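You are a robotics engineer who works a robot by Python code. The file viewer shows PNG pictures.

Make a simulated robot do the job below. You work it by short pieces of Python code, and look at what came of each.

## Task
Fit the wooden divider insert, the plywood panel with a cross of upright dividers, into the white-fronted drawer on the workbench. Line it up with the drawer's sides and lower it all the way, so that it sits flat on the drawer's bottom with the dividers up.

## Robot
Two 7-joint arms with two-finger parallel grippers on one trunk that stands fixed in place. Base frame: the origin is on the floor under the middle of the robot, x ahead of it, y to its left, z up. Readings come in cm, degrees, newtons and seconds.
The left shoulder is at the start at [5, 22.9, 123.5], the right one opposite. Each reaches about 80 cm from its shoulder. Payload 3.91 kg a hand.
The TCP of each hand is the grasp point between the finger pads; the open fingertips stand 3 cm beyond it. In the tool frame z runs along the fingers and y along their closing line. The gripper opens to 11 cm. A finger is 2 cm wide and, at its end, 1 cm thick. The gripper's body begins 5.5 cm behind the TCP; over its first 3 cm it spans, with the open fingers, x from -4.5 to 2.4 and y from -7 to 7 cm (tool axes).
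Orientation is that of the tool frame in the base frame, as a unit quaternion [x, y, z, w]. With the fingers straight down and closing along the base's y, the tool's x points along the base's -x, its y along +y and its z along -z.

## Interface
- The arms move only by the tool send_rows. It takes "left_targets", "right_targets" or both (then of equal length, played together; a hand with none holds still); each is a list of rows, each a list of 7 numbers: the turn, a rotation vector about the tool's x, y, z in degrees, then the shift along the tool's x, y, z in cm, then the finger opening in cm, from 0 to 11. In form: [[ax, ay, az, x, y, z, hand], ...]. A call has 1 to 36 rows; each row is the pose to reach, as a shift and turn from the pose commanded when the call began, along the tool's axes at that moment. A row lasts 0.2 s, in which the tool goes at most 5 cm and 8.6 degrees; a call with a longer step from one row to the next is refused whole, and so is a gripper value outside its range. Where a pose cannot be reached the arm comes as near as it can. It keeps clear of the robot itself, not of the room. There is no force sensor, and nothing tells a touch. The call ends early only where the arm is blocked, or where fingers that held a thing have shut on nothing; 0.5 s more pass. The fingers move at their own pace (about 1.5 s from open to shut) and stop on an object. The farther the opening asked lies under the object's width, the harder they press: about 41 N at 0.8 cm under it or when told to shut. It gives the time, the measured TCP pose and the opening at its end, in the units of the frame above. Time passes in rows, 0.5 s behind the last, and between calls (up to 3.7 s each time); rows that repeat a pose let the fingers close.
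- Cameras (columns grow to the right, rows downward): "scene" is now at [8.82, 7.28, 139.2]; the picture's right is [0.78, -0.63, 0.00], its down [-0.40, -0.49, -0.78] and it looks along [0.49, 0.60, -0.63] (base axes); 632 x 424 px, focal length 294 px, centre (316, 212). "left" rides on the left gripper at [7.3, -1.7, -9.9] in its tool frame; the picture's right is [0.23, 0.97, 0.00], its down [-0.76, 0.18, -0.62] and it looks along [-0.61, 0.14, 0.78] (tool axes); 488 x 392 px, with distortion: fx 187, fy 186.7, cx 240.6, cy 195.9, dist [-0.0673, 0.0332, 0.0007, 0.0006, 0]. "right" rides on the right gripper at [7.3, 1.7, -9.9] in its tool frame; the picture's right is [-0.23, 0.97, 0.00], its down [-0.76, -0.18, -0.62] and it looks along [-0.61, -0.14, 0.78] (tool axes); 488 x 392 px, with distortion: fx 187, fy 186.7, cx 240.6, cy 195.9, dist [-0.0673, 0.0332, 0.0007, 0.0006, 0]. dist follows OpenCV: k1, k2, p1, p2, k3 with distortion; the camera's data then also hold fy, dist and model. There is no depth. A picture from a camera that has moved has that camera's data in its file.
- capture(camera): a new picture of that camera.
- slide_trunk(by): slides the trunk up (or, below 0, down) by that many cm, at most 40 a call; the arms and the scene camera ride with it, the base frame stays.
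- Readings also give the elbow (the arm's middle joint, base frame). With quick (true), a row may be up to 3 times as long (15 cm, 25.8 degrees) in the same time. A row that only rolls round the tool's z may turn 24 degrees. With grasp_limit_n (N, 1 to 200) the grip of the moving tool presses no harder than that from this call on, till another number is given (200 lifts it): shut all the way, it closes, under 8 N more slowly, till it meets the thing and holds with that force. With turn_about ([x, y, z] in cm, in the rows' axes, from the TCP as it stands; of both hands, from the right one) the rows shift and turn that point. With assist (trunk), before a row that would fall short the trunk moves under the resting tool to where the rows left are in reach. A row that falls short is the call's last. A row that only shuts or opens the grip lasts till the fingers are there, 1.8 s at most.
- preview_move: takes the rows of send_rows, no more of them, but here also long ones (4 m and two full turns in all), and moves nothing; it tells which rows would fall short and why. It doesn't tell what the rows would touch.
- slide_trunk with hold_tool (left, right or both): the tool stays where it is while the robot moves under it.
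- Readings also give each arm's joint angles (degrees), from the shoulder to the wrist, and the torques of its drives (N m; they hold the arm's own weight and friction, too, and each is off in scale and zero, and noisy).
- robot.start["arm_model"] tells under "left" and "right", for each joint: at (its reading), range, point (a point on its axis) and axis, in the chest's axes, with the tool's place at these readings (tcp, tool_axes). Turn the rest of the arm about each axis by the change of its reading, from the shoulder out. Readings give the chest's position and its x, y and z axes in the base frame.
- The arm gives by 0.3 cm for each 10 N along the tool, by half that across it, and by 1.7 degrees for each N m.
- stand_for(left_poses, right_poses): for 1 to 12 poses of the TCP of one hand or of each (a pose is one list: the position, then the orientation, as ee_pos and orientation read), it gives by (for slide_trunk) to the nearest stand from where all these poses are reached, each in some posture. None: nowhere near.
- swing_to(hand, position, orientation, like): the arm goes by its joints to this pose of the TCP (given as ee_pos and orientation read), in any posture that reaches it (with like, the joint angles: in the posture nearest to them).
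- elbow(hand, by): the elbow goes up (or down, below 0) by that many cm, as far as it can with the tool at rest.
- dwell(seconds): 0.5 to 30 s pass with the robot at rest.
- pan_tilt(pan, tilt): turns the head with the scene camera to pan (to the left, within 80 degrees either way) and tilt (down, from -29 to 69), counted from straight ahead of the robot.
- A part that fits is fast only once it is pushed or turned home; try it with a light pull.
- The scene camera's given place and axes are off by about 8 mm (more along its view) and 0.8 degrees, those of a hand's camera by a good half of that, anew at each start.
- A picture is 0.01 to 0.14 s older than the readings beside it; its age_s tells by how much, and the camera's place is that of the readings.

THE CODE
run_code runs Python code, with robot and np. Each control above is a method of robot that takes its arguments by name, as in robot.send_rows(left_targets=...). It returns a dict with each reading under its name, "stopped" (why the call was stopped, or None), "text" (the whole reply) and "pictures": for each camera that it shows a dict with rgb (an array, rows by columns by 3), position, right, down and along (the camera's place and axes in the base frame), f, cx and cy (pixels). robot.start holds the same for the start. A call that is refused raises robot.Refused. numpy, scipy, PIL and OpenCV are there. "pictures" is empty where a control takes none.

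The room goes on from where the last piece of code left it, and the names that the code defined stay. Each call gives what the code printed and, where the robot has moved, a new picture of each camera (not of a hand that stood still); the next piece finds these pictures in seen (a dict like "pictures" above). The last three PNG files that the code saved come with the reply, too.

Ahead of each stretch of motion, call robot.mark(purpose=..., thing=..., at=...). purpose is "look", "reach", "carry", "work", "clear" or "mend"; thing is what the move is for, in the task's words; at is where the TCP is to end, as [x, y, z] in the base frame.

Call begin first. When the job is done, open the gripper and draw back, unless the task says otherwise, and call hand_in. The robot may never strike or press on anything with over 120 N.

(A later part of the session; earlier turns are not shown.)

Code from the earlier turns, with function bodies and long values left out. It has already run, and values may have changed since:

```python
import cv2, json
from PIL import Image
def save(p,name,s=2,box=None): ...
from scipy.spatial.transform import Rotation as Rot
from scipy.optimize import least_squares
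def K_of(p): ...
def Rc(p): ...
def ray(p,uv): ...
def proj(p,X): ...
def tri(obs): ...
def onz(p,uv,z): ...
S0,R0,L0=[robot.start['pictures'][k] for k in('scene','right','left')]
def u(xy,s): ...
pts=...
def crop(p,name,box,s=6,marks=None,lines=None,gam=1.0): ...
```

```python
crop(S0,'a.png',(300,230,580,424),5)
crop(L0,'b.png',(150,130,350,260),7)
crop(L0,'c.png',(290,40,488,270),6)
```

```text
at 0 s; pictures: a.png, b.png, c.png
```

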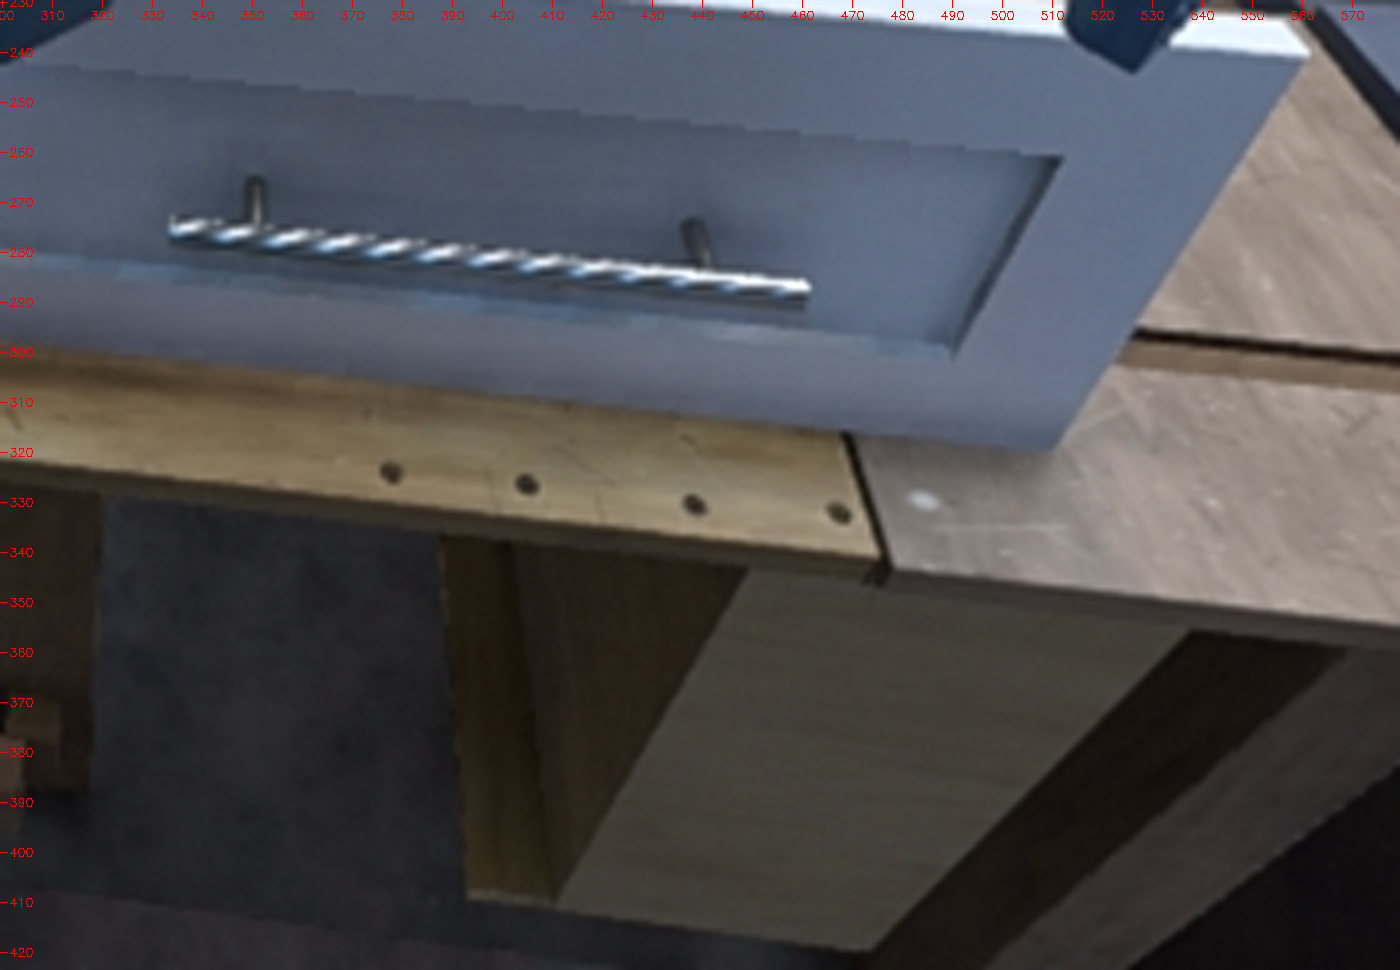

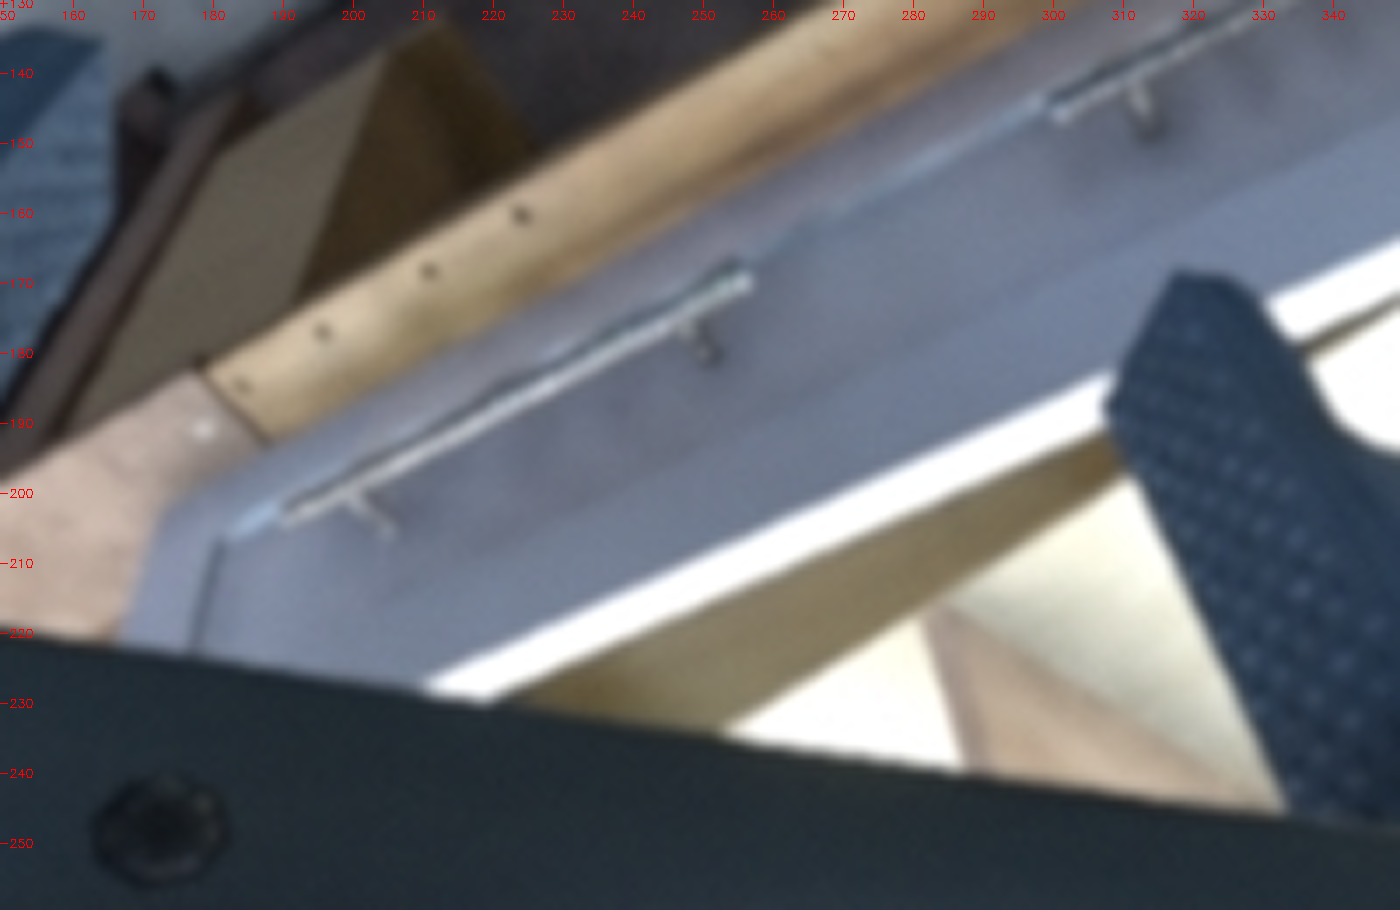

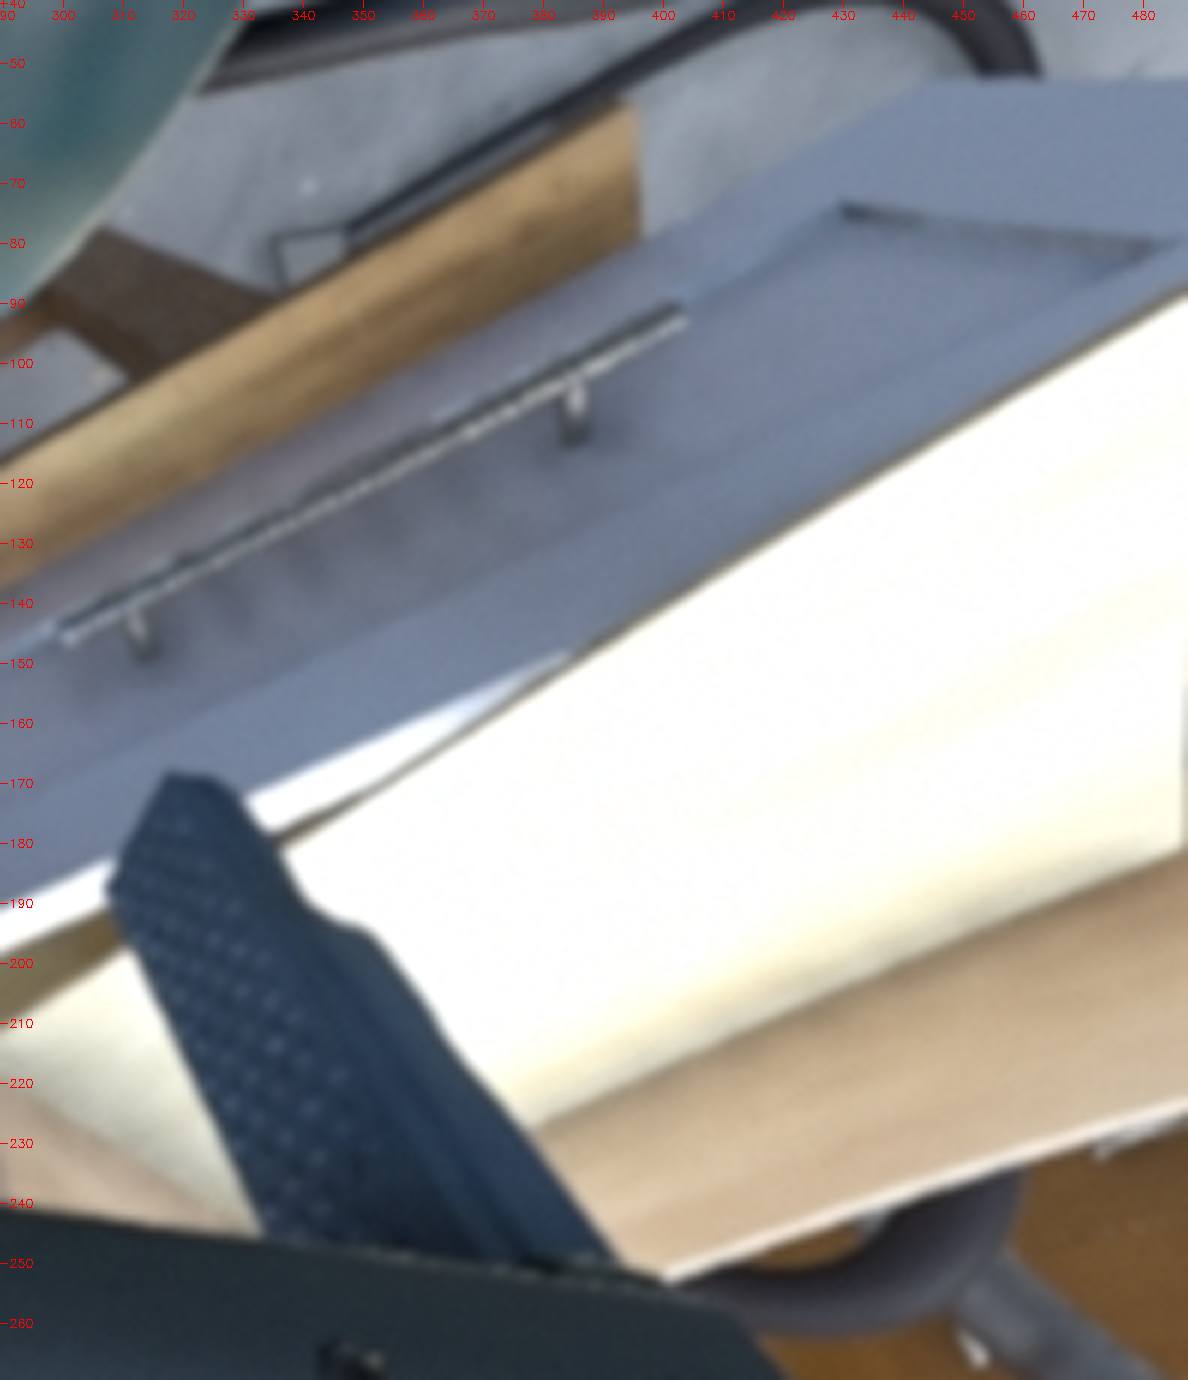

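```python
PR={}  # name -> (prior, sigma)
def par(n,v,s): PR[n]=(v,s)
for c,(sr,st) in {'scene':(0.7,0.7),'left':(0.4,0.35),'right':(0.4,0.35)}.items():
    for i in range(3):
        par(f'{c}_r{i}',0,sr); par(f'{c}_t{i}',0,st*(1.5 if i==2 else 1))
for n,v,s in [('dx',31,20),('dy',37,20),('dyaw',-44,20),('FW',42,20),('zb',87,20),('zt',107,20),('FT',1.9,1),('rs',5.7,3),
  ('IW',35,10),('io',0,0.3),('v0',3.2,2),('v1',45,20),('zw',104,10),('WT',1.3,.6),('zf',89,3),
  ('ix',50,20),('iy',53,20),('iz',107,10),('iyaw',-32,20),('irx',0,5),('iry',0,5),('a',35,10),('b',20,10),('b2',20,10),('pt',0.5,.3),('dh',7,3),('dt',1.2,.5),('sx',0,10)]: par(n,v,s)
V={}  # view name -> (camera, picture dict)
V['S0']=('scene',S0);V['L0']=('left',L0);V['R0']=('right',R0)
def cam(P,vn):
    c,p=V[vn]; R=Rc(p); U,_,Vt=np.linalg.svd(R); R=U@Vt
    rv=np.array([P[f'{c}_r{i}']+P.get(f'{vn}_r{i}',0) for i in range(3)]); tv=np.array([P[f'{c}_t{i}']+P.get(f'{vn}_t{i}',0) for i in range(3)])
    R2=R@Rot.from_rotvec(np.radians(rv)).as_matrix()
    q=dict(p);q['position']=p['position']+R@tv;q['right'],q['down'],q['along']=R2.T
    return q
def Rz(d): 
    c,s=np.cos(np.radians(d)),np.sin(np.radians(d));return np.array([[c,-s,0],[s,c,0],[0,0,1]])
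def env(P):
    e=dict(P); RD=Rz(P['dyaw']); oD=np.array([P['dx'],P['dy'],0])
    RI=Rot.from_euler('ZYX',[P['iyaw'],P['iry'],P['irx']],degrees=True).as_matrix(); oI=np.array([P['ix'],P['iy'],P['iz']])
    e['D']=lambda *x: oD+RD@np.array(x,float); e['I']=lambda *x: oI+RI@np.array(x,float)
    e['F']=lambda n: np.array([P[n+'_x'],P[n+'_y'],P[n+'_z']]); e['np']=np; e['RI']=RI;e['RD']=RD;e['oI']=oI;e['oD']=oD
    e['T']=lambda k,*x: TP[k][0]+TP[k][1]@np.array(x,float)
    for f in EXTRA: f(e,P)
    return e
EXTRA=[]
def tp(r,h): return (np.array(r[h+'_ee_pos'],float),Rot.from_quat(r[h+'_orientation']).as_matrix())
TP={'L0':tp(robot.start,'left'),'R0':tp(robot.start,'right')}
OB=[]
def pt(vn,ex,uv,s=0.7): OB.append(('p',vn,ex,compile(ex,'','eval'),np.array(uv,float),s))
def ln(vn,ex,uvs,s=0.7):
    uvs=np.array(uvs,float).reshape(-1,2);p=V[vn][1]
    n=ray(p,uvs).reshape(-1,3)@np.linalg.inv(Rc(p)).T
    OB.append(('l',vn,ex,compile(ex,'','eval'),n/n[:,2:],s))
def con(ex,s): OB.append(('c',None,ex,compile(ex,'','eval'),None,s))
def free(n,obs,s=0.6,X=None):
    if n+'_x' not in PR:
        if X is None: X,_=tri([(V[v][1],np.array(q,float)) for v,q in obs.items()])
        for k,x in zip('xyz',X): par(f'{n}_{k}',x,100)
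    for v,q in obs.items(): pt(v,f'F("{n}")',q,s)
P={}
def resid(Q,det=False):
    e=env(Q);C={v:cam(Q,v) for v in {o[1] for o in OB if o[1]}};out=[]
    for k,vn,ex,co,uv,s in OB:
        X=eval(co,e)
        if k=='c': r=np.atleast_1d(X)
        elif k=='p': r=proj(C[vn],X)[0]-uv
        else:
            c=C[vn];R=Rc(c);n=np.cross((X[0]-c['position'])@R,(X[1]-c['position'])@R)
            r=uv@n/np.hypot(n[0],n[1])*c['f']
        out.append(r if det else r/s)
    return out
def solve(show=True,thr=1.5):
    global P,SD,COV,NM
    NM=list(PR);x0=np.array([P.get(n,PR[n][0]) for n in NM]);m=np.array([PR[n][0] for n in NM]);sg=np.array([PR[n][1] for n in NM])
    f=lambda x: np.nan_to_num(np.concatenate(resid(dict(zip(NM,x)))+[(x-m)/sg]),nan=100)
    r=least_squares(f,x0,loss='soft_l1',f_scale=2,x_scale='jac',max_nfev=60)
    P=dict(zip(NM,r.x));COV=np.linalg.inv(r.jac.T@r.jac);SD=dict(zip(NM,np.sqrt(np.diag(COV))))
    print('cost',round(r.cost,1),len(r.fun))
    if show:
        print('  '.join(f'{n}={P[n]:.2f}±{SD[n]:.2f}' for n in NM if n[-2:] not in('_x','_y','_z') and n.split('_')[0] not in V))
        for o,q in zip(OB,resid(P,True)):
            if np.abs(q).max()>thr: print(o[1],o[2],np.round(q,1))
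free('s1',{'S0':(377.8,324.1),'R0':(323,110.8),'L0':(224,160.3)},.4)
free('s2',{'S0':(405,326.4),'R0':(309.7,127.5),'L0':(210.9,168.4)},.4)
free('s3',{'S0':(438.6,330.4),'R0':(294.2,145.3),'L0':(195.6,177)},.4)
free('s4',{'S0':(467.4,332.2),'R0':(283.7,159.8),'L0':(184.2,184.6)},.4)
free('s5',{'S0':(484.4,329.6),'R0':(279,169.4),'L0':(178.5,190.8)},.4)
for n in 's1 s2 s3 s4'.split(): con(f'{n}_z-zb',0.2)
free('h1',{'S0':(333.6,275.6),'R0':(385,88.7),'L0':(256,168.7)},.8)
free('h2',{'S0':(461.3,288),'R0':(306.5,170.5),'L0':(189.8,203.5)},.8)
free('p1',{'S0':(350.6,266),'R0':(377.8,110.5),'L0':(251,180)},.8)
free('k1',{'S0':(411,409.5),'R0':(271,116),'L0':(205,137.5)},1)
free('k2',{'S0':(393,408.5),'R0':(276,107.5),'L0':(212,132.5)},1)
pt('S0','D(FW,0,zt)',(561.7,240.8));pt('S0','D(FW,FT,zt)',(555.5,232.3));pt('S0','D(FW,0,zb)',(510.3,319.7))
pt('R0','D(FW,0,zt)',(290.2,234));pt('R0','D(FW,0,zb)',(275.5,186));pt('L0','D(FW,0,zb)',(173.5,201),1);pt('L0','D(-FW,0,zb)',(443.5,53),1)
pt('S0','D(FW-rs,0,zt-rs)',(512.3,260.8));pt('S0','D(FW-rs,0,zb+rs)',(490.5,301));pt('R0','D(FW-rs,0,zt-rs)',(299.3,206.3));pt('R0','D(FW-rs,0,zb+rs)',(289,182.5));pt('L0','D(-FW+rs,0,zb+rs)',(429,73.3),1);pt('L0','D(FW-rs,0,zb+rs)',(180.8,206.3),1)
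FO='D(-FW,0,zt),D(FW,0,zt)';FI='D(-FW,FT,zt),D(FW,FT,zt)'
ln('S0',FO,[(220,211.7),(280,217),(350,223.2),(402,227.6),(500,235.8)]);ln('S0',FI,[(250,207.6),(280,210.3),(350,216.2),(402,221),(500,228.6)])
ln('R0',FO,[(337,193.3),(376,160),(485,71.5)]);ln('R0',FI,[(341,197.8),(381,165),(486,84)])
ln('L0',FO,[(211,227),(306,183.2),(332,171.5),(380,149.8)]);ln('L0',FI,[(221,229.5),(306,191.5)])
NE='I(-a,-b,0),I(a,-b,0)'
ln('S0',NE,[(182,207.6),(285,202.4),(350,199.7),(402,197.5)]);pt('S0','I(a,-b,0)',(496.3,193))
ln('R0',NE,[(400,181),(458,128),(486,105)]);ln('L0',NE,[(254,233.5),(280,218.5),(310,198),(338,180.7),(486,90)])
pt('S0','I(a,-dt/2,0)',(429,150.3));pt('S0','I(a,-dt/2,dh)',(435,121.8));pt('S0','I(-a,-dt/2,0)',(163,155.5));pt('S0','I(-a,-dt/2,dh)',(155.8,122.8))
ln('S0','I(-a,-b,0),I(-a,b,0)',[(131,191)]);pt('L0','I(-a,-dt/2,0)',(486.5,181))
ln('L0','I(-a,-dt/2,0),I(a,-dt/2,0)',[(379,227.5)]);ln('L0','I(-a,-dt/2,dh),I(a,-dt/2,dh)',[(401,251),(486,222)])
ln('R0','I(-a,-dt/2,0),I(a,-dt/2,0)',[(449,214),(486,193.5)]);ln('R0','I(-a,-dt/2,dh),I(a,-dt/2,dh)',[(474,243.5),(486,239)])
pt('S0','I(sx+dt/2,-b,dh)',(339,158.4));pt('S0','I(sx+dt/2,-b,0)',(336.5,200.3));pt('R0','I(sx+dt/2,-b,0)',(459,127.2));pt('R0','I(sx-dt/2,-b,0)',(467.5,120));pt('L0','I(sx+dt/2,-b,0)',(280.7,218))
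ln('S0','D(io+IW,0,zw),D(io+IW,40,zw)',[(472.5,225.8),(465.5,213),(457,198)]);ln('S0','D(io+IW+WT,0,zw),D(io+IW+WT,40,zw)',[(479.5,226.5),(470.5,212),(462,197),(438.5,155),(431.5,143)])
ln('R0','D(io+IW,0,zw),D(io+IW,40,zw)',[(330,208),(345,216.5)]);ln('R0','D(io+IW+WT,0,zw),D(io+IW+WT,40,zw)',[(327,211),(343,219.5)])
ln('S0','D(io+IW,0,zf),D(io+IW,40,zf)',[(440,222),(432,200)],1.5)
pt('S0','T("L0",-0.9,5.48,3)',(235.3,158),2.5);pt('S0','T("L0",0.9,5.48,3)',(215.5,164.3),2.5)
solve()
for k,x in (('L0',(1,5.5,3)),('L0',(-1,5.5,3)),('L0',(1,-6.5,3)),('L0',(-1,-6.5,3)),('L0',(1,-5.5,3)),('L0',(-1,-5.5,3)),('R0',(1,5.5,3)),('R0',(-1,5.5,3)),('R0',(1,6.5,3))):
    X=env(P)['T'](k,*x);print(k,x,proj(cam(P,'S0'),X).round(1),proj(S0,X).round(1),proj(cam(P,k),X).round(1))
```

```text
cost 61.4 248
scene_r0=2.49±0.31  scene_t0=1.19±0.26  scene_r1=0.88±0.36  scene_t1=0.20±0.20  scene_r2=-1.25±0.28  scene_t2=-1.26±0.42  left_r0=-1.44±0.31  left_t0=-0.09±0.31  left_r1=0.50±0.32  left_t1=0.01±0.24  left_r2=0.60±0.34  left_t2=1.15±0.34  right_r0=-0.96±0.36  right_t0=-0.14±0.30  right_r1=0.74±0.38  right_t1=-0.12±0.28  right_r2=0.71±0.35  right_t2=1.18±0.31  dx=32.64±0.65  dy=37.26±0.80  dyaw=-44.65±0.43  FW=42.20±1.21  zb=87.34±1.44  zt=108.95±0.83  FT=2.00±0.10  rs=5.44±0.18  IW=32.79±1.06  io=-0.00±0.30  v0=3.20±2.00  v1=45.00±20.00  zw=103.46±1.13  WT=1.16±0.13  zf=92.92±1.55  ix=53.83±1.20  iy=64.64±1.55  iz=104.92±0.95  iyaw=-30.24±0.52  irx=-7.41±0.38  iry=1.30±0.33  a=36.13±1.02  b=29.21±0.89  b2=20.00±10.00  pt=0.50±0.30  dh=8.10±0.25  dt=1.18±0.11  sx=1.82±0.29
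S0 D(FW,0,zb) [-3.5 -0.7]
L0 D(-FW+rs,0,zb+rs) [ 1.9 -0.1]
S0 T("L0",0.9,5.48,3) [1.6 0.7]
L0 (1, 5.5, 3) [[215.8 165.3]] [[228.6 153.9]] [[315.5 163.9]]
L0 (-1, 5.5, 3) [[237.4 159.1]] [[250.6 146.8]] [[304.1 184.6]]
L0 (1, -6.5, 3) [[299.6 241.6]] [[325.1 233.9]] [[149.2 129.4]]
L0 (-1, -6.5, 3) [[325.  228.7]] [[350.8 219.3]] [[151.2 155.9]]
L0 (1, -5.5, 3) [[290.  232.9]] [[313.9 224.6]] [[164.6 132.5]]
L0 (-1, -5.5, 3) [[315.2 220.9]] [[339.4 211. ]] [[165.1 158.5]]
R0 (1, 5.5, 3) [[530.5 242.8]] [[575.3 230.1]] [[317.1 135. ]]
R0 (-1, 5.5, 3) [[543. 230.]] [[587.  215.6]] [[316.6 160.8]]
R0 (1, 6.5, 3) [[513.4 234.2]] [[555.4 220.9]] [[332.3 131.8]]
at 0 s; pictures: none, as the robot has not moved
```

```python
def multi(name,items,s=8,gam=0.7):
    ims=[]
    for it in items:
        crop(it[0],'/tmp/_t.png',it[1],s,marks=it[2] if len(it)>2 else None,lines=it[3] if len(it)>3 else None,gam=gam);ims.append(np.array(Image.open('/tmp/_t.png')))
    H=max(i.shape[0] for i in ims)
    Image.fromarray(np.hstack([np.pad(i,((0,H-i.shape[0]),(0,6),(0,0))) for i in ims])).save(name)
def tips(v,k,c=None):
    return proj(c or V[v][1],[env(P)['T'](k,x,y,3) for x in(-1,1) for y in(-6.5,-5.5,5.5,6.5)])
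multi('a.png',[(L0,(110,115,190,215),tips('L0','L0')),(L0,(295,150,375,250),tips('L0','L0'))])
multi('b.png',[(R0,(110,155,190,255),tips('R0','R0')),(R0,(305,120,385,220),tips('R0','R0'))])
multi('c.png',[(S0,(500,180,570,255),tips('S0','R0',cam(P,'S0'))),(S0,(275,180,345,255),tips('S0','L0',cam(P,'S0'))),(S0,(195,110,245,175),tips('S0','L0',cam(P,'S0')))])
```

```text
at 0 s; pictures: b.png, _t.png, c.png
```

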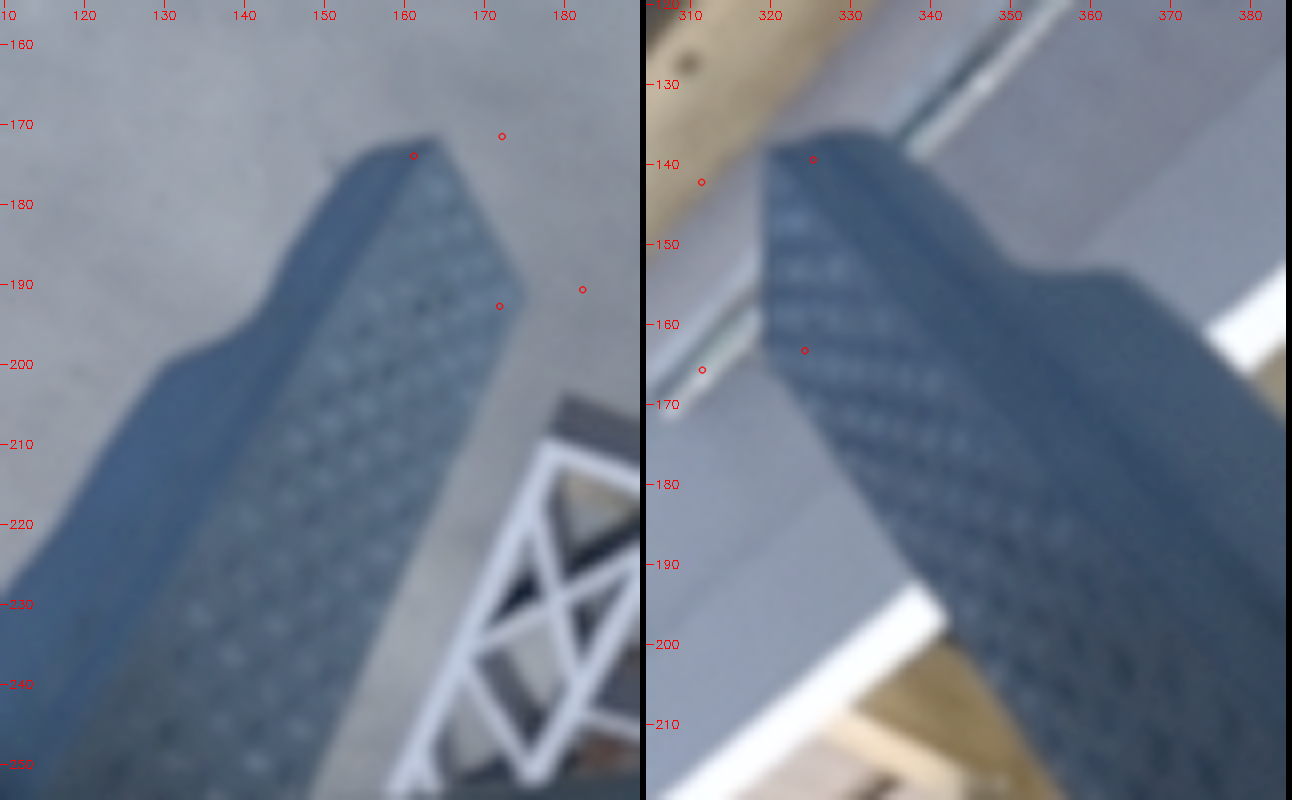

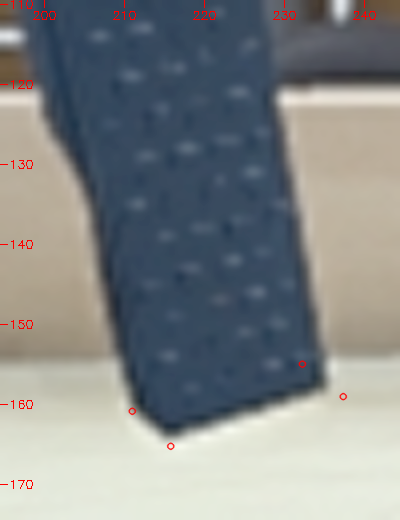

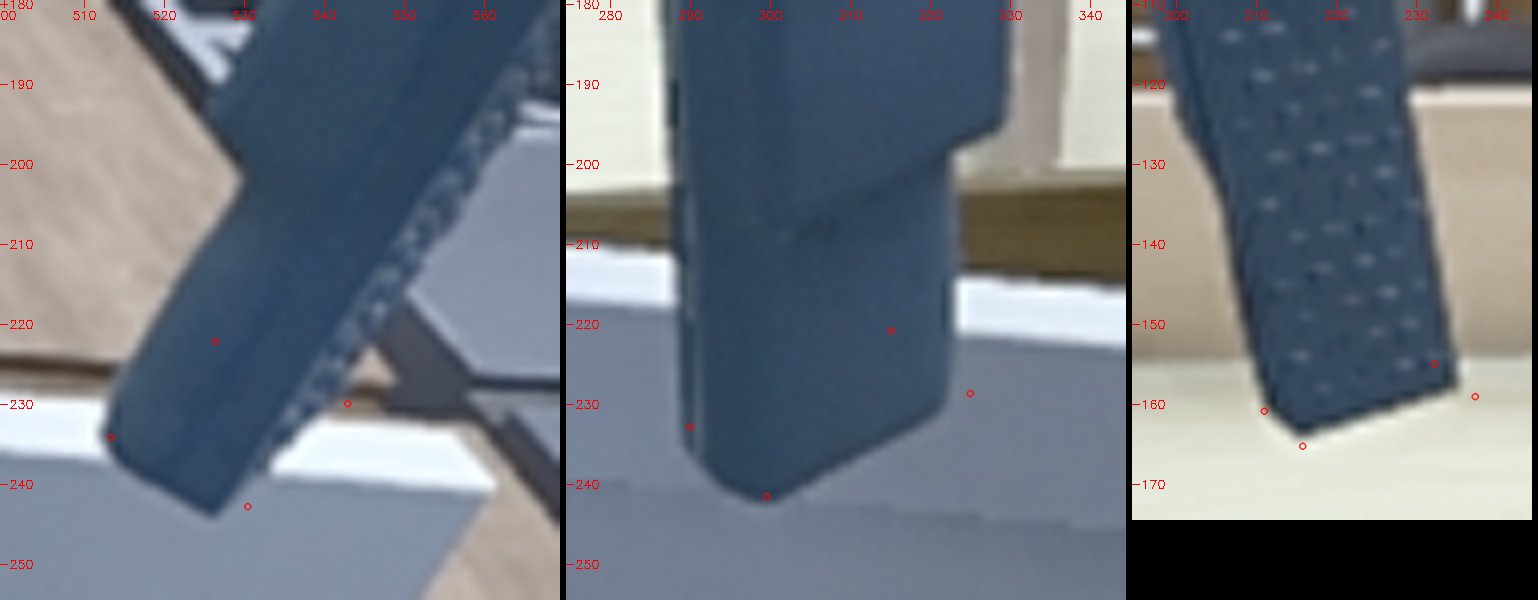

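```python
import io
def multi(name,items,s=8,gam=0.7):
    ims=[]
    for it in items:
        crop(it[0],'/tmp/_t.bmp',it[1],s,marks=it[2] if len(it)>2 else None,lines=it[3] if len(it)>3 else None,gam=gam);ims.append(np.array(Image.open('/tmp/_t.bmp')))
    H=max(i.shape[0] for i in ims)
    Image.fromarray(np.hstack([np.pad(i,((0,H-i.shape[0]),(0,6),(0,0))) for i in ims])).save(name)
multi('a.png',[(L0,(110,115,190,215),tips('L0','L0')),(L0,(295,150,375,250),tips('L0','L0'))])
multi('b.png',[(S0,(150,0,350,140))],7,0.5)
multi('c.png',[(L0,(55,195,195,275)),(L0,(330,240,430,300)),(R0,(55,250,155,310)),(R0,(300,205,440,285))],4,0.6)
```

```text
at 0 s; pictures: a.png, b.png, c.png
```

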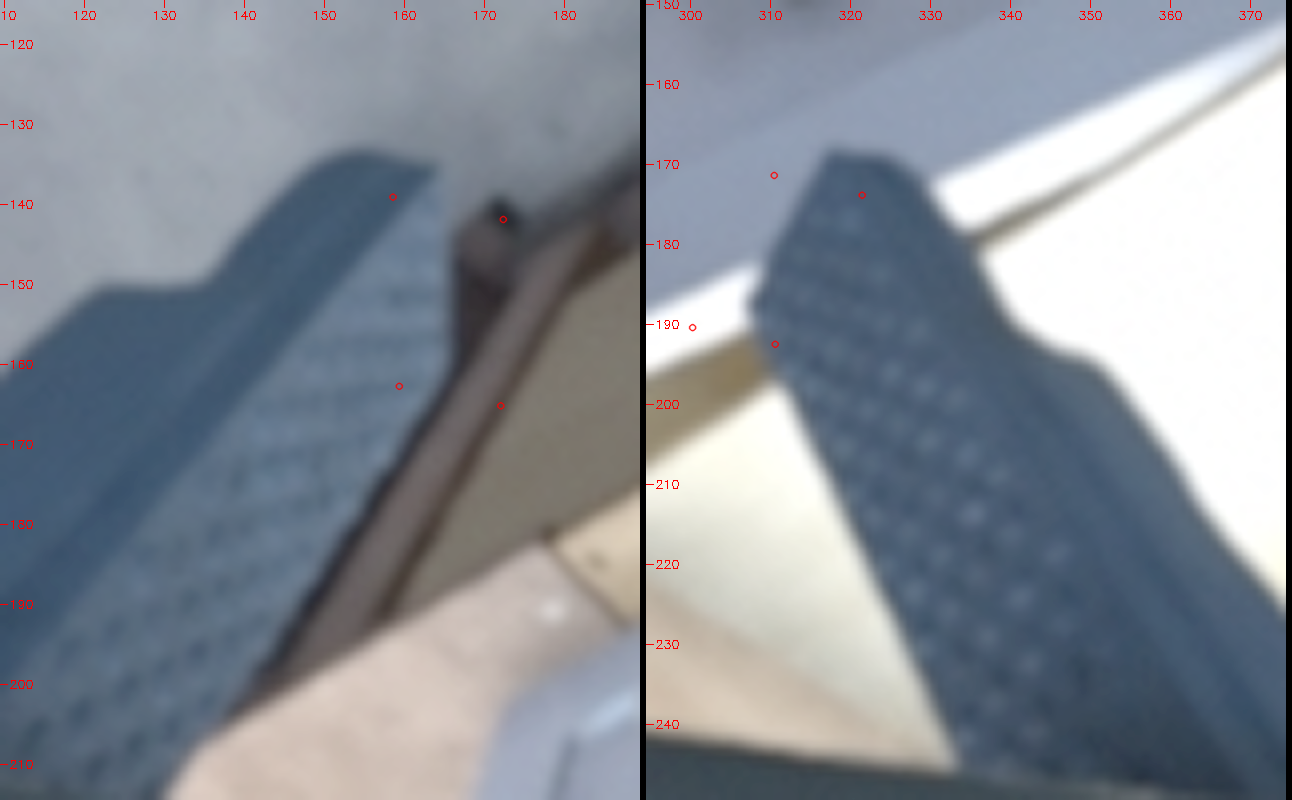

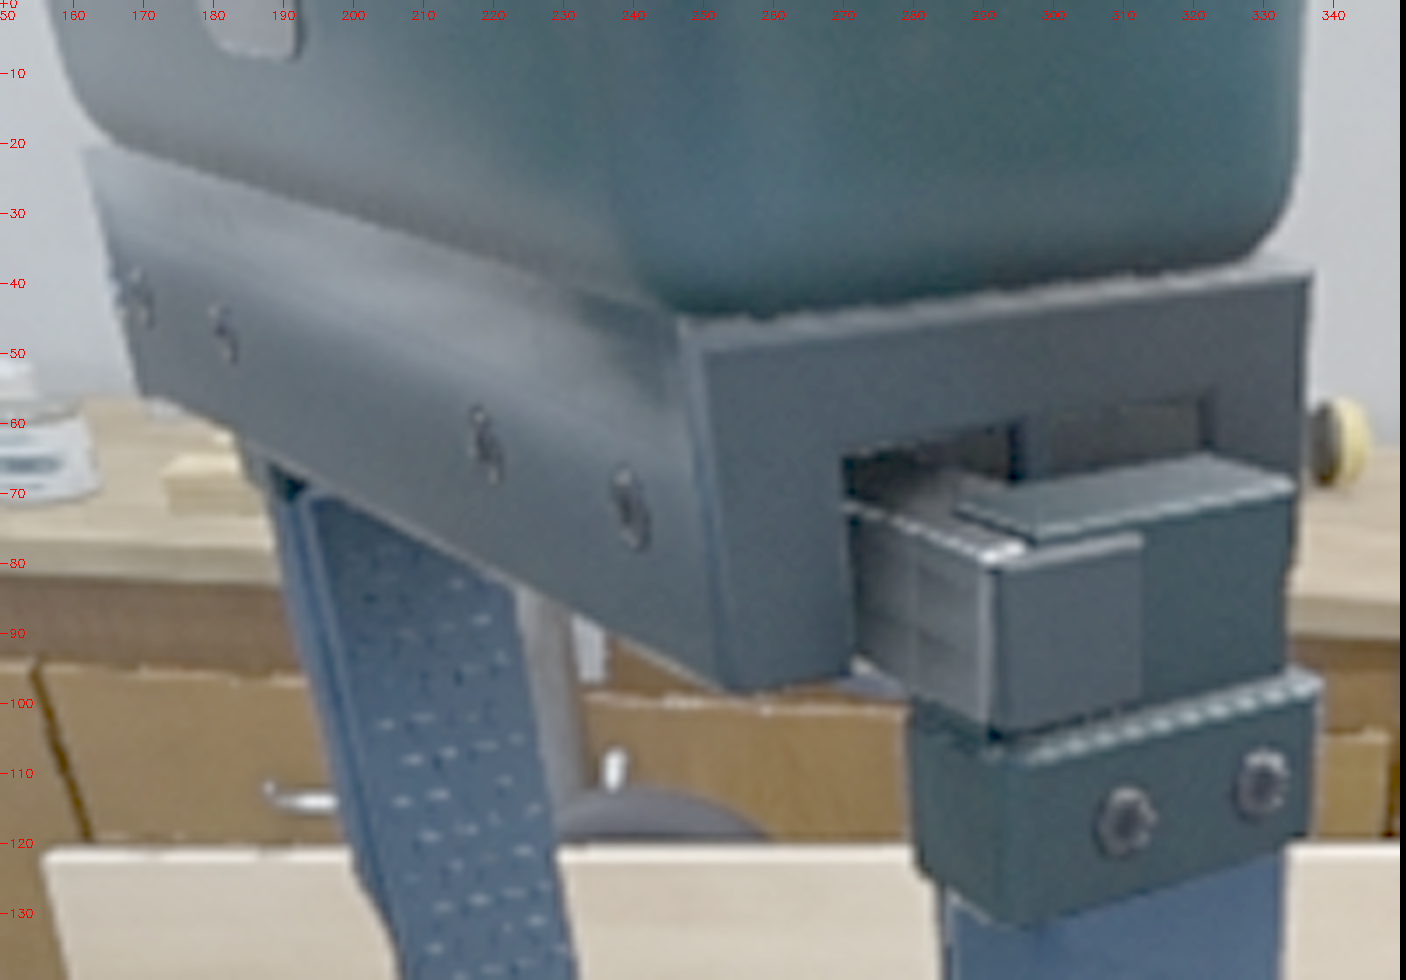

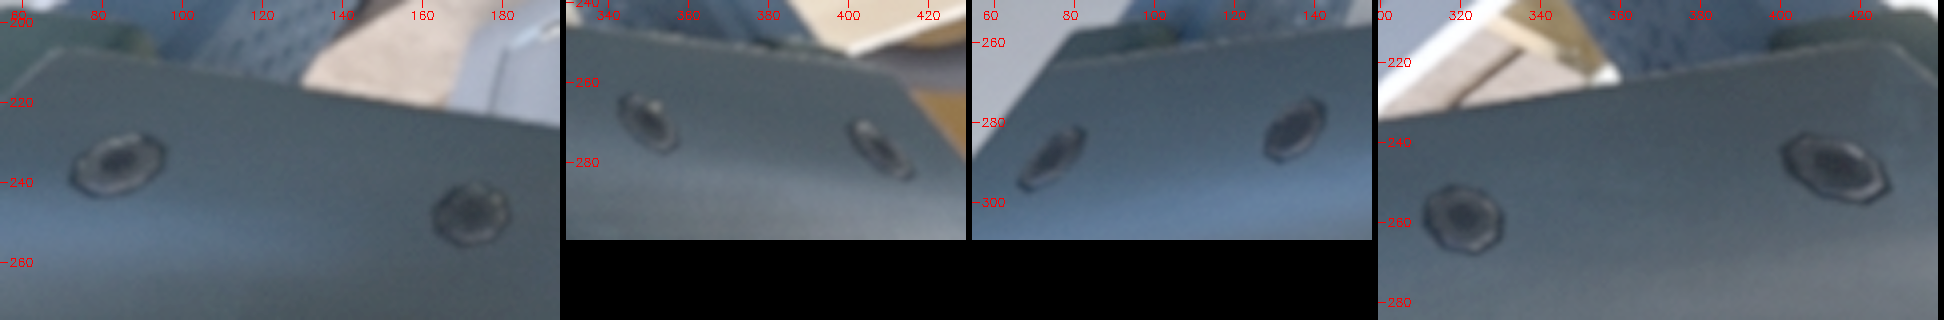

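```python
OB[:]=[o for o in OB if not o[2].startswith('T(')]
for c,(sr,st) in {'scene':(1.0,0.8),'left':(0.6,0.45),'right':(0.6,0.45)}.items():
    for i in range(3):
        par(f'{c}_r{i}',0,sr); par(f'{c}_t{i}',0,st*(2 if i==2 else 1))
for n,v,s in [('ftx',0.95,.1),('ftz',3,.3),('fty',5.5,.05),('gx',2.4,.5),('gz',-6,2),('gy1',4,2),('gy2',2,2),('hx',2.4,.5),('hy',5,2),('hz',-5.5,.5)]: par(n,v,s)
pt('L0','T("L0",ftx,-fty,ftz)',(164.7,135),1);pt('L0','T("L0",-ftx,-fty,ftz)',(165.8,160.5),1);pt('L0','T("L0",ftx,fty,ftz)',(317.3,168),1);pt('L0','T("L0",-ftx,fty,ftz)',(306.5,187.5),1)
pt('R0','T("R0",ftx,-fty,ftz)',(164.6,171.2),1);pt('R0','T("R0",-ftx,-fty,ftz)',(175.6,191.3),1);pt('R0','T("R0",ftx,fty,ftz)',(319,138),1);pt('R0','T("R0",-ftx,fty,ftz)',(318.8,164),1)
pt('S0','T("L0",-ftx,fty,ftz)',(235.5,158),1.2);pt('S0','T("L0",ftx,fty,ftz)',(215.5,164.3),1.2);pt('S0','T("R0",ftx,fty,ftz)',(526.3,244.5),2.5);pt('S0','T("L0",ftx,-fty,ftz)',(289,235),2)
for y,l,r,s in (('-gy1',(84,235.3),(74.3,289),(239.3,72.3)),('-gy2',(172.3,247.7),(135.2,281.5),(218.7,62.7)),('gy2',(350,270),(321,258.7),(181.5,47.2)),('gy1',(408,276.8),(413.5,246.2),(169,42.3))):
    pt('L0',f'T("L0",gx,{y},gz)',l,1);pt('R0',f'T("R0",gx,{y},gz)',r,1);pt('S0',f'T("L0",gx,{y},gz)',s,1.5)
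pt('L0','T("L0",hx,-hy,hz)',(69,206),2);pt('L0','T("L0",hx,hy,hz)',(411,257.5),2);pt('R0','T("R0",hx,hy,hz)',(428,214.5),2);pt('S0','T("L0",hx,-hy,hz)',(252.5,98.5),2);pt('S0','T("L0",hx,hy,hz)',(169.5,56),2)
solve()
```

```text
cost 60.7 312
scene_r0=1.94±0.20  scene_t0=1.41±0.10  scene_r1=0.68±0.19  scene_t1=-0.15±0.19  scene_r2=-1.56±0.17  scene_t2=-1.44±0.18  left_r0=-1.44±0.24  left_t0=-0.12±0.04  left_r1=0.37±0.17  left_t1=-0.11±0.15  left_r2=0.16±0.14  left_t2=1.06±0.20  right_r0=-1.34±0.27  right_t0=-0.06±0.03  right_r1=0.51±0.17  right_t1=-0.32±0.15  right_r2=0.49±0.14  right_t2=1.14±0.20  dx=32.57±0.28  dy=36.84±0.30  dyaw=-44.13±0.23  FW=42.10±0.43  zb=87.30±0.57  zt=109.02±0.39  FT=1.99±0.08  rs=5.44±0.10  IW=32.89±0.60  io=-0.00±0.30  v0=3.20±2.00  v1=45.00±20.00  zw=103.16±0.74  WT=1.15±0.13  zf=92.56±1.06  ix=53.66±0.52  iy=64.72±0.68  iz=104.52±0.51  iyaw=-29.97±0.36  irx=-7.86±0.31  iry=1.16±0.30  a=36.21±0.41  b=29.39±0.47  b2=20.00±10.00  pt=0.50±0.30  dh=8.15±0.12  dt=1.16±0.10  sx=1.91±0.27  ftx=0.97±0.03  ftz=2.84±0.23  fty=5.56±0.04  gx=2.53±0.06  gz=-6.46±0.23  gy1=4.62±0.06  gy2=2.54±0.04  hx=2.48±0.07  hy=5.53±0.08  hz=-5.60±0.23
S0 D(FW,0,zb) [-4.3 -1.1]
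S0 D(FW-rs,0,zb+rs) [-1.5 -1.3]
S0 D(io+IW+WT,0,zw),D(io+IW+WT,40,zw) [ 1.5  0.3 -0.1 -1.2 -1.7]
at 0 s; pictures: none, as the robot has not moved
```

```python
from scipy.spatial.transform import Slerp
def seg(a,b,n=12): return np.linspace(a,b,n)
def wires(P,ins=True,dr=True,I=None):
    e=env(P);D=e['D'];I=I or e['I'];g=P;W=[]
    def loop(pts,col):
        for p,q in zip(pts,pts[1:]+pts[:1]): W.append((seg(p,q),col))
    if dr:
        loop([D(-g['FW'],0,g['zt']),D(g['FW'],0,g['zt']),D(g['FW'],g['FT'],g['zt']),D(-g['FW'],g['FT'],g['zt'])],(0,0,255))
        l,r=g['io']-g['IW'],g['io']+g['IW']
        loop([D(l,g['v0'],g['zw']),D(r,g['v0'],g['zw']),D(r,g['v1'],g['zw']),D(l,g['v1'],g['zw'])],(0,200,0))
    if ins:
        a,b,b2,dh,sx=g['a'],g['b'],g['b2'],g['dh'],g['sx'];t=g['dt']/2
        loop([I(-a,-b,0),I(a,-b,0),I(a,b2,0),I(-a,b2,0)],(255,0,0))
        loop([I(-a,-t,dh),I(a,-t,dh),I(a,t,dh),I(-a,t,dh)],(255,0,255));loop([I(sx-t,-b,dh),I(sx+t,-b,dh),I(sx+t,b2,dh),I(sx-t,b2,dh)],(255,0,255))
    return W
def over(c,W): return [(proj(c,w),col) for w,col in W]
def toolR(az,lean=0):
    # fingers down, tool -x along azimuth az; lean>0 tips the fingers towards az
    return Rz(az)@Rot.from_euler('y',-lean,degrees=True).as_matrix()@np.diag([-1.,1,-1])
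def handcam(h,pos,R):
    k='L0' if h=='left' else 'R0';c=cam(P,k);p0,R0_=TP[k];M=R@R0_.T
    q=dict(c);q['position']=pos+M@(c['position']-p0)
    for a in('right','down','along'): q[a]=M@c[a]
    return q
CMD={h:(tp(robot.start,h)[0],np.diag([-1.,1,-1])) for h in('left','right')}
def row(h,pos,R,op):
    p0,R0_=CMD[h];return [*np.degrees(Rot.from_matrix(R0_.T@R).as_rotvec()),*(R0_.T@(np.array(pos)-p0)),op]
def path(h,pos,R,op,n,op0=None,via=None):
    p0,R0_=CMD[h];sl=Slerp([0,1],Rot.from_matrix([R0_,R]));out=[];pos=np.array(pos,float)
    for i in range(1,n+1):
        t=i/n;s=t*t*(3-2*t)
        p=p0+(pos-p0)*s if via is None else (1-s)**2*p0+2*s*(1-s)*np.array(via)+s*s*pos
        out.append([float(x) for x in row(h,p,sl(s).as_matrix(),op if op0 is None else op0+(op-op0)*t)])
    return out
its=[]
for pos,az,lean in(((36,42,140),50,0),((42,46,136),55,8)):
    c=handcam('left',np.array(pos),toolR(az,lean));its.append((c,(0,0,488,392),None,over(c,wires(P))))
    print(robot.preview_move(left_targets=path('left',pos,toolR(az,lean),11,14))['text'])
multi('a.png',its,2,1)
for lean in(0,10,20):
    print(lean,robot.preview_move(left_targets=[row('left',(38,43,140),toolR(52,0),11),row('left',(53,59.5,121),toolR(60,lean),11),row('left',(53,59.5,110),toolR(60,lean),11)])['text'])
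```

```text
every row is in reach
every row is in reach
0 left hand would fall short: row 2, 3 (row 2: joint 1 at its end (1 is at the shoulder); short by 2.5 cm and 1.0 degrees; another posture of the arm reaches the last pose; with assist the robot looks for a place from which the rows are in reach)
10 every row is in reach
20 every row is in reach
at 0 s; pictures: scene, a.png
```

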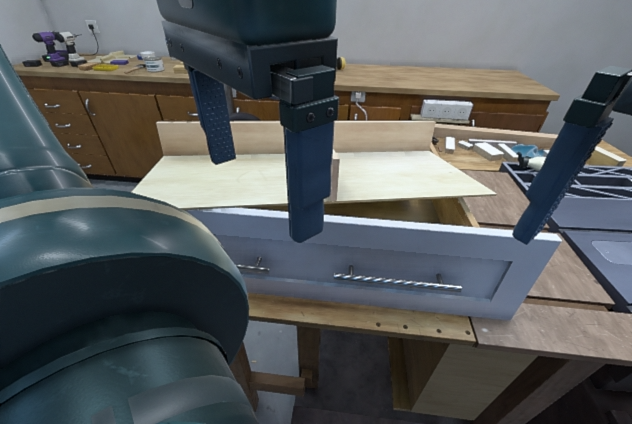

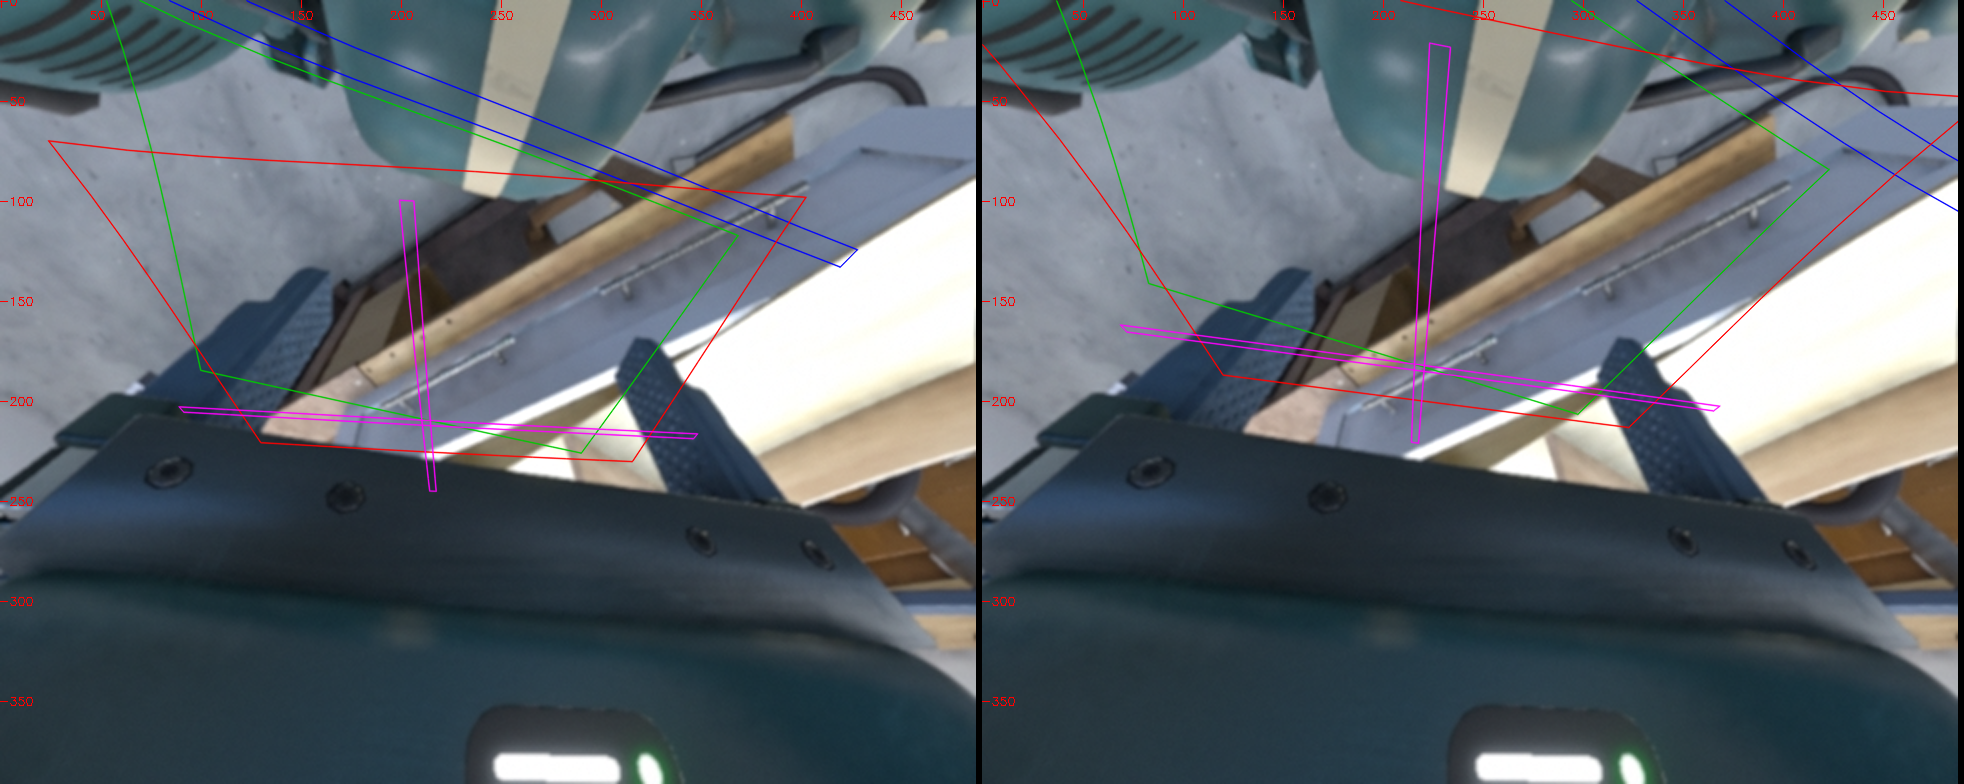

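```python
LAST={}
def go(h,pos,R,op,n,op0=None,via=None,**kw):
    rows=path(h,pos,R,op,n,op0,via)
    r=robot.send_rows(**{h+'_targets':rows},**kw)
    if r['stopped'] is None: CMD[h]=(np.array(pos,float),R)
    LAST['r']=r;print(r['text']);
    p,Rm=tp(r,h);print('err',(p-pos).round(2),np.degrees(Rot.from_matrix(Rm@R.T).as_rotvec()).round(2))
    return r
robot.mark(purpose='reach',thing='wooden divider insert',at=[38,44,138])
r1=go('left',np.array([38,44,138.]),toolR(54,2),11,13)
print(r1['pictures'].keys())
```

```text
t: 3.0
left_ee_pos: [38.2, 43.89, 137.98]
left_orientation: [-0.455, 0.891, 0.007, 0.013]
left_opening: 10.97
left_joint angles: [-7.6, 136.6, 21.3, 73.5, -47.7, 108.0, -122.8]
left_joint torques: [7.85, 8.04, 3.14, -2.88, 0.01, -0.04, 0.02]
left_elbow: [9.73, 44.04, 146.04]
right_ee_pos: [28.77, 2.04, 131.0]
right_orientation: [0.0, 1.0, 0.001, 0.001]
right_opening: 11.02
right_joint angles: [131.7, 12.1, -82.8, 96.8, -47.1, 98.6, -89.1]
right_joint torques: [9.62, 1.61, 5.02, -4.26, -0.07, 0.02, 0.0]
right_elbow: [27.83, -27.62, 144.22]
left joints allow a turn about the tool's z of: [50.0, -300.0]
trunk travel left (down, up): [-45.5, 4.8]
chest position: [-0.01, -0.02, 123.48]
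chest axes: [[1.0, 0.0, 0.0], [0.0, 1.0, 0.0001], [0.0, -0.0001, 1.0]]
head pan, tilt: [51.0, 39.2]
err [ 0.2  -0.11 -0.02] [-0.23  0.21  0.1 ]
dict_keys([])
at 3 s; pictures: scene, left
```

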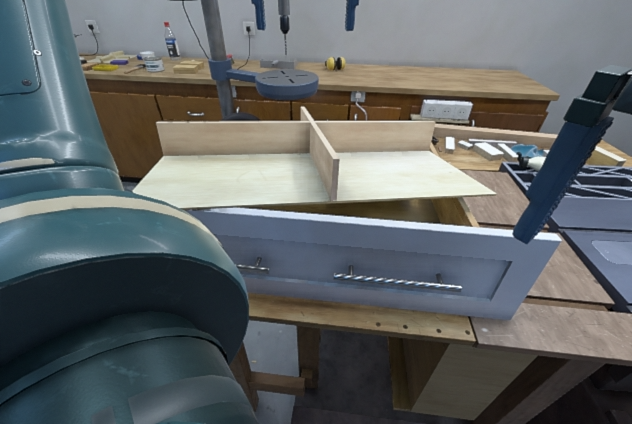

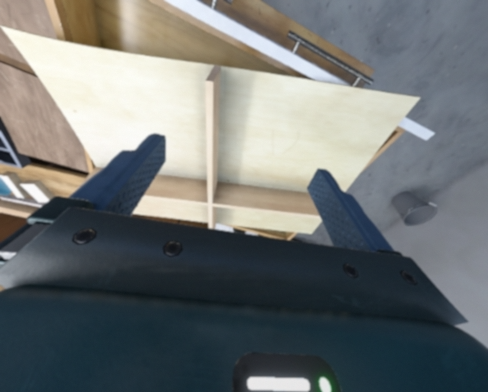

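```python
S1,L1=seen['scene'],seen['left']
def addview(n,c,p,r=None,sr=0.12,st=0.06):
    V[n]=(c,p)
    for i in range(3): par(f'{n}_r{i}',0,sr);par(f'{n}_t{i}',0,st)
    if r is not None and c!='scene': TP[n]=tp(r,c)
addview('L1','left',L1,r1);addview('L0','left',L0);addview('R0','right',R0)
print({a:b for a,b in S1.items() if a!='rgb'})
def avg(c,n=6):
    ps=[robot.capture(camera=c)['pictures'][c] for i in range(n)]
    q=dict(ps[0]);q['f32']=np.mean([p['rgb'].astype(np.float32) for p in ps],0);q['rgb']=np.clip(q['f32']+.5,0,255).astype(np.uint8)
    print(c,'noise',np.std([p['rgb'].astype(float) for p in ps],0).mean().round(2),np.std([p['position'] for p in ps],0))
    return q
L1a=avg('left',3);S1a=avg('scene',3)
crop(L1a,'a.png',(0,0,250,240),6)
crop(L1a,'b.png',(200,20,450,250),6)
crop(S1a,'c.png',(240,0,400,215),7)
```

```text
{'position': array([  8.83,   7.27, 139.17]), 'right': array([ 7.774e-01, -6.290e-01, -1.000e-04]), 'down': array([-0.3975, -0.4911, -0.7751]), 'along': array([ 0.4875,  0.6026, -0.6318]), 'f': 293.7, 'cx': 316.0, 'cy': 212.0, 'age_s': 0.046}
left noise 4.03 [0. 0. 0.]
scene noise 0.54 [0. 0. 0.]
at 3 s; pictures: a.png, b.png, c.png
```

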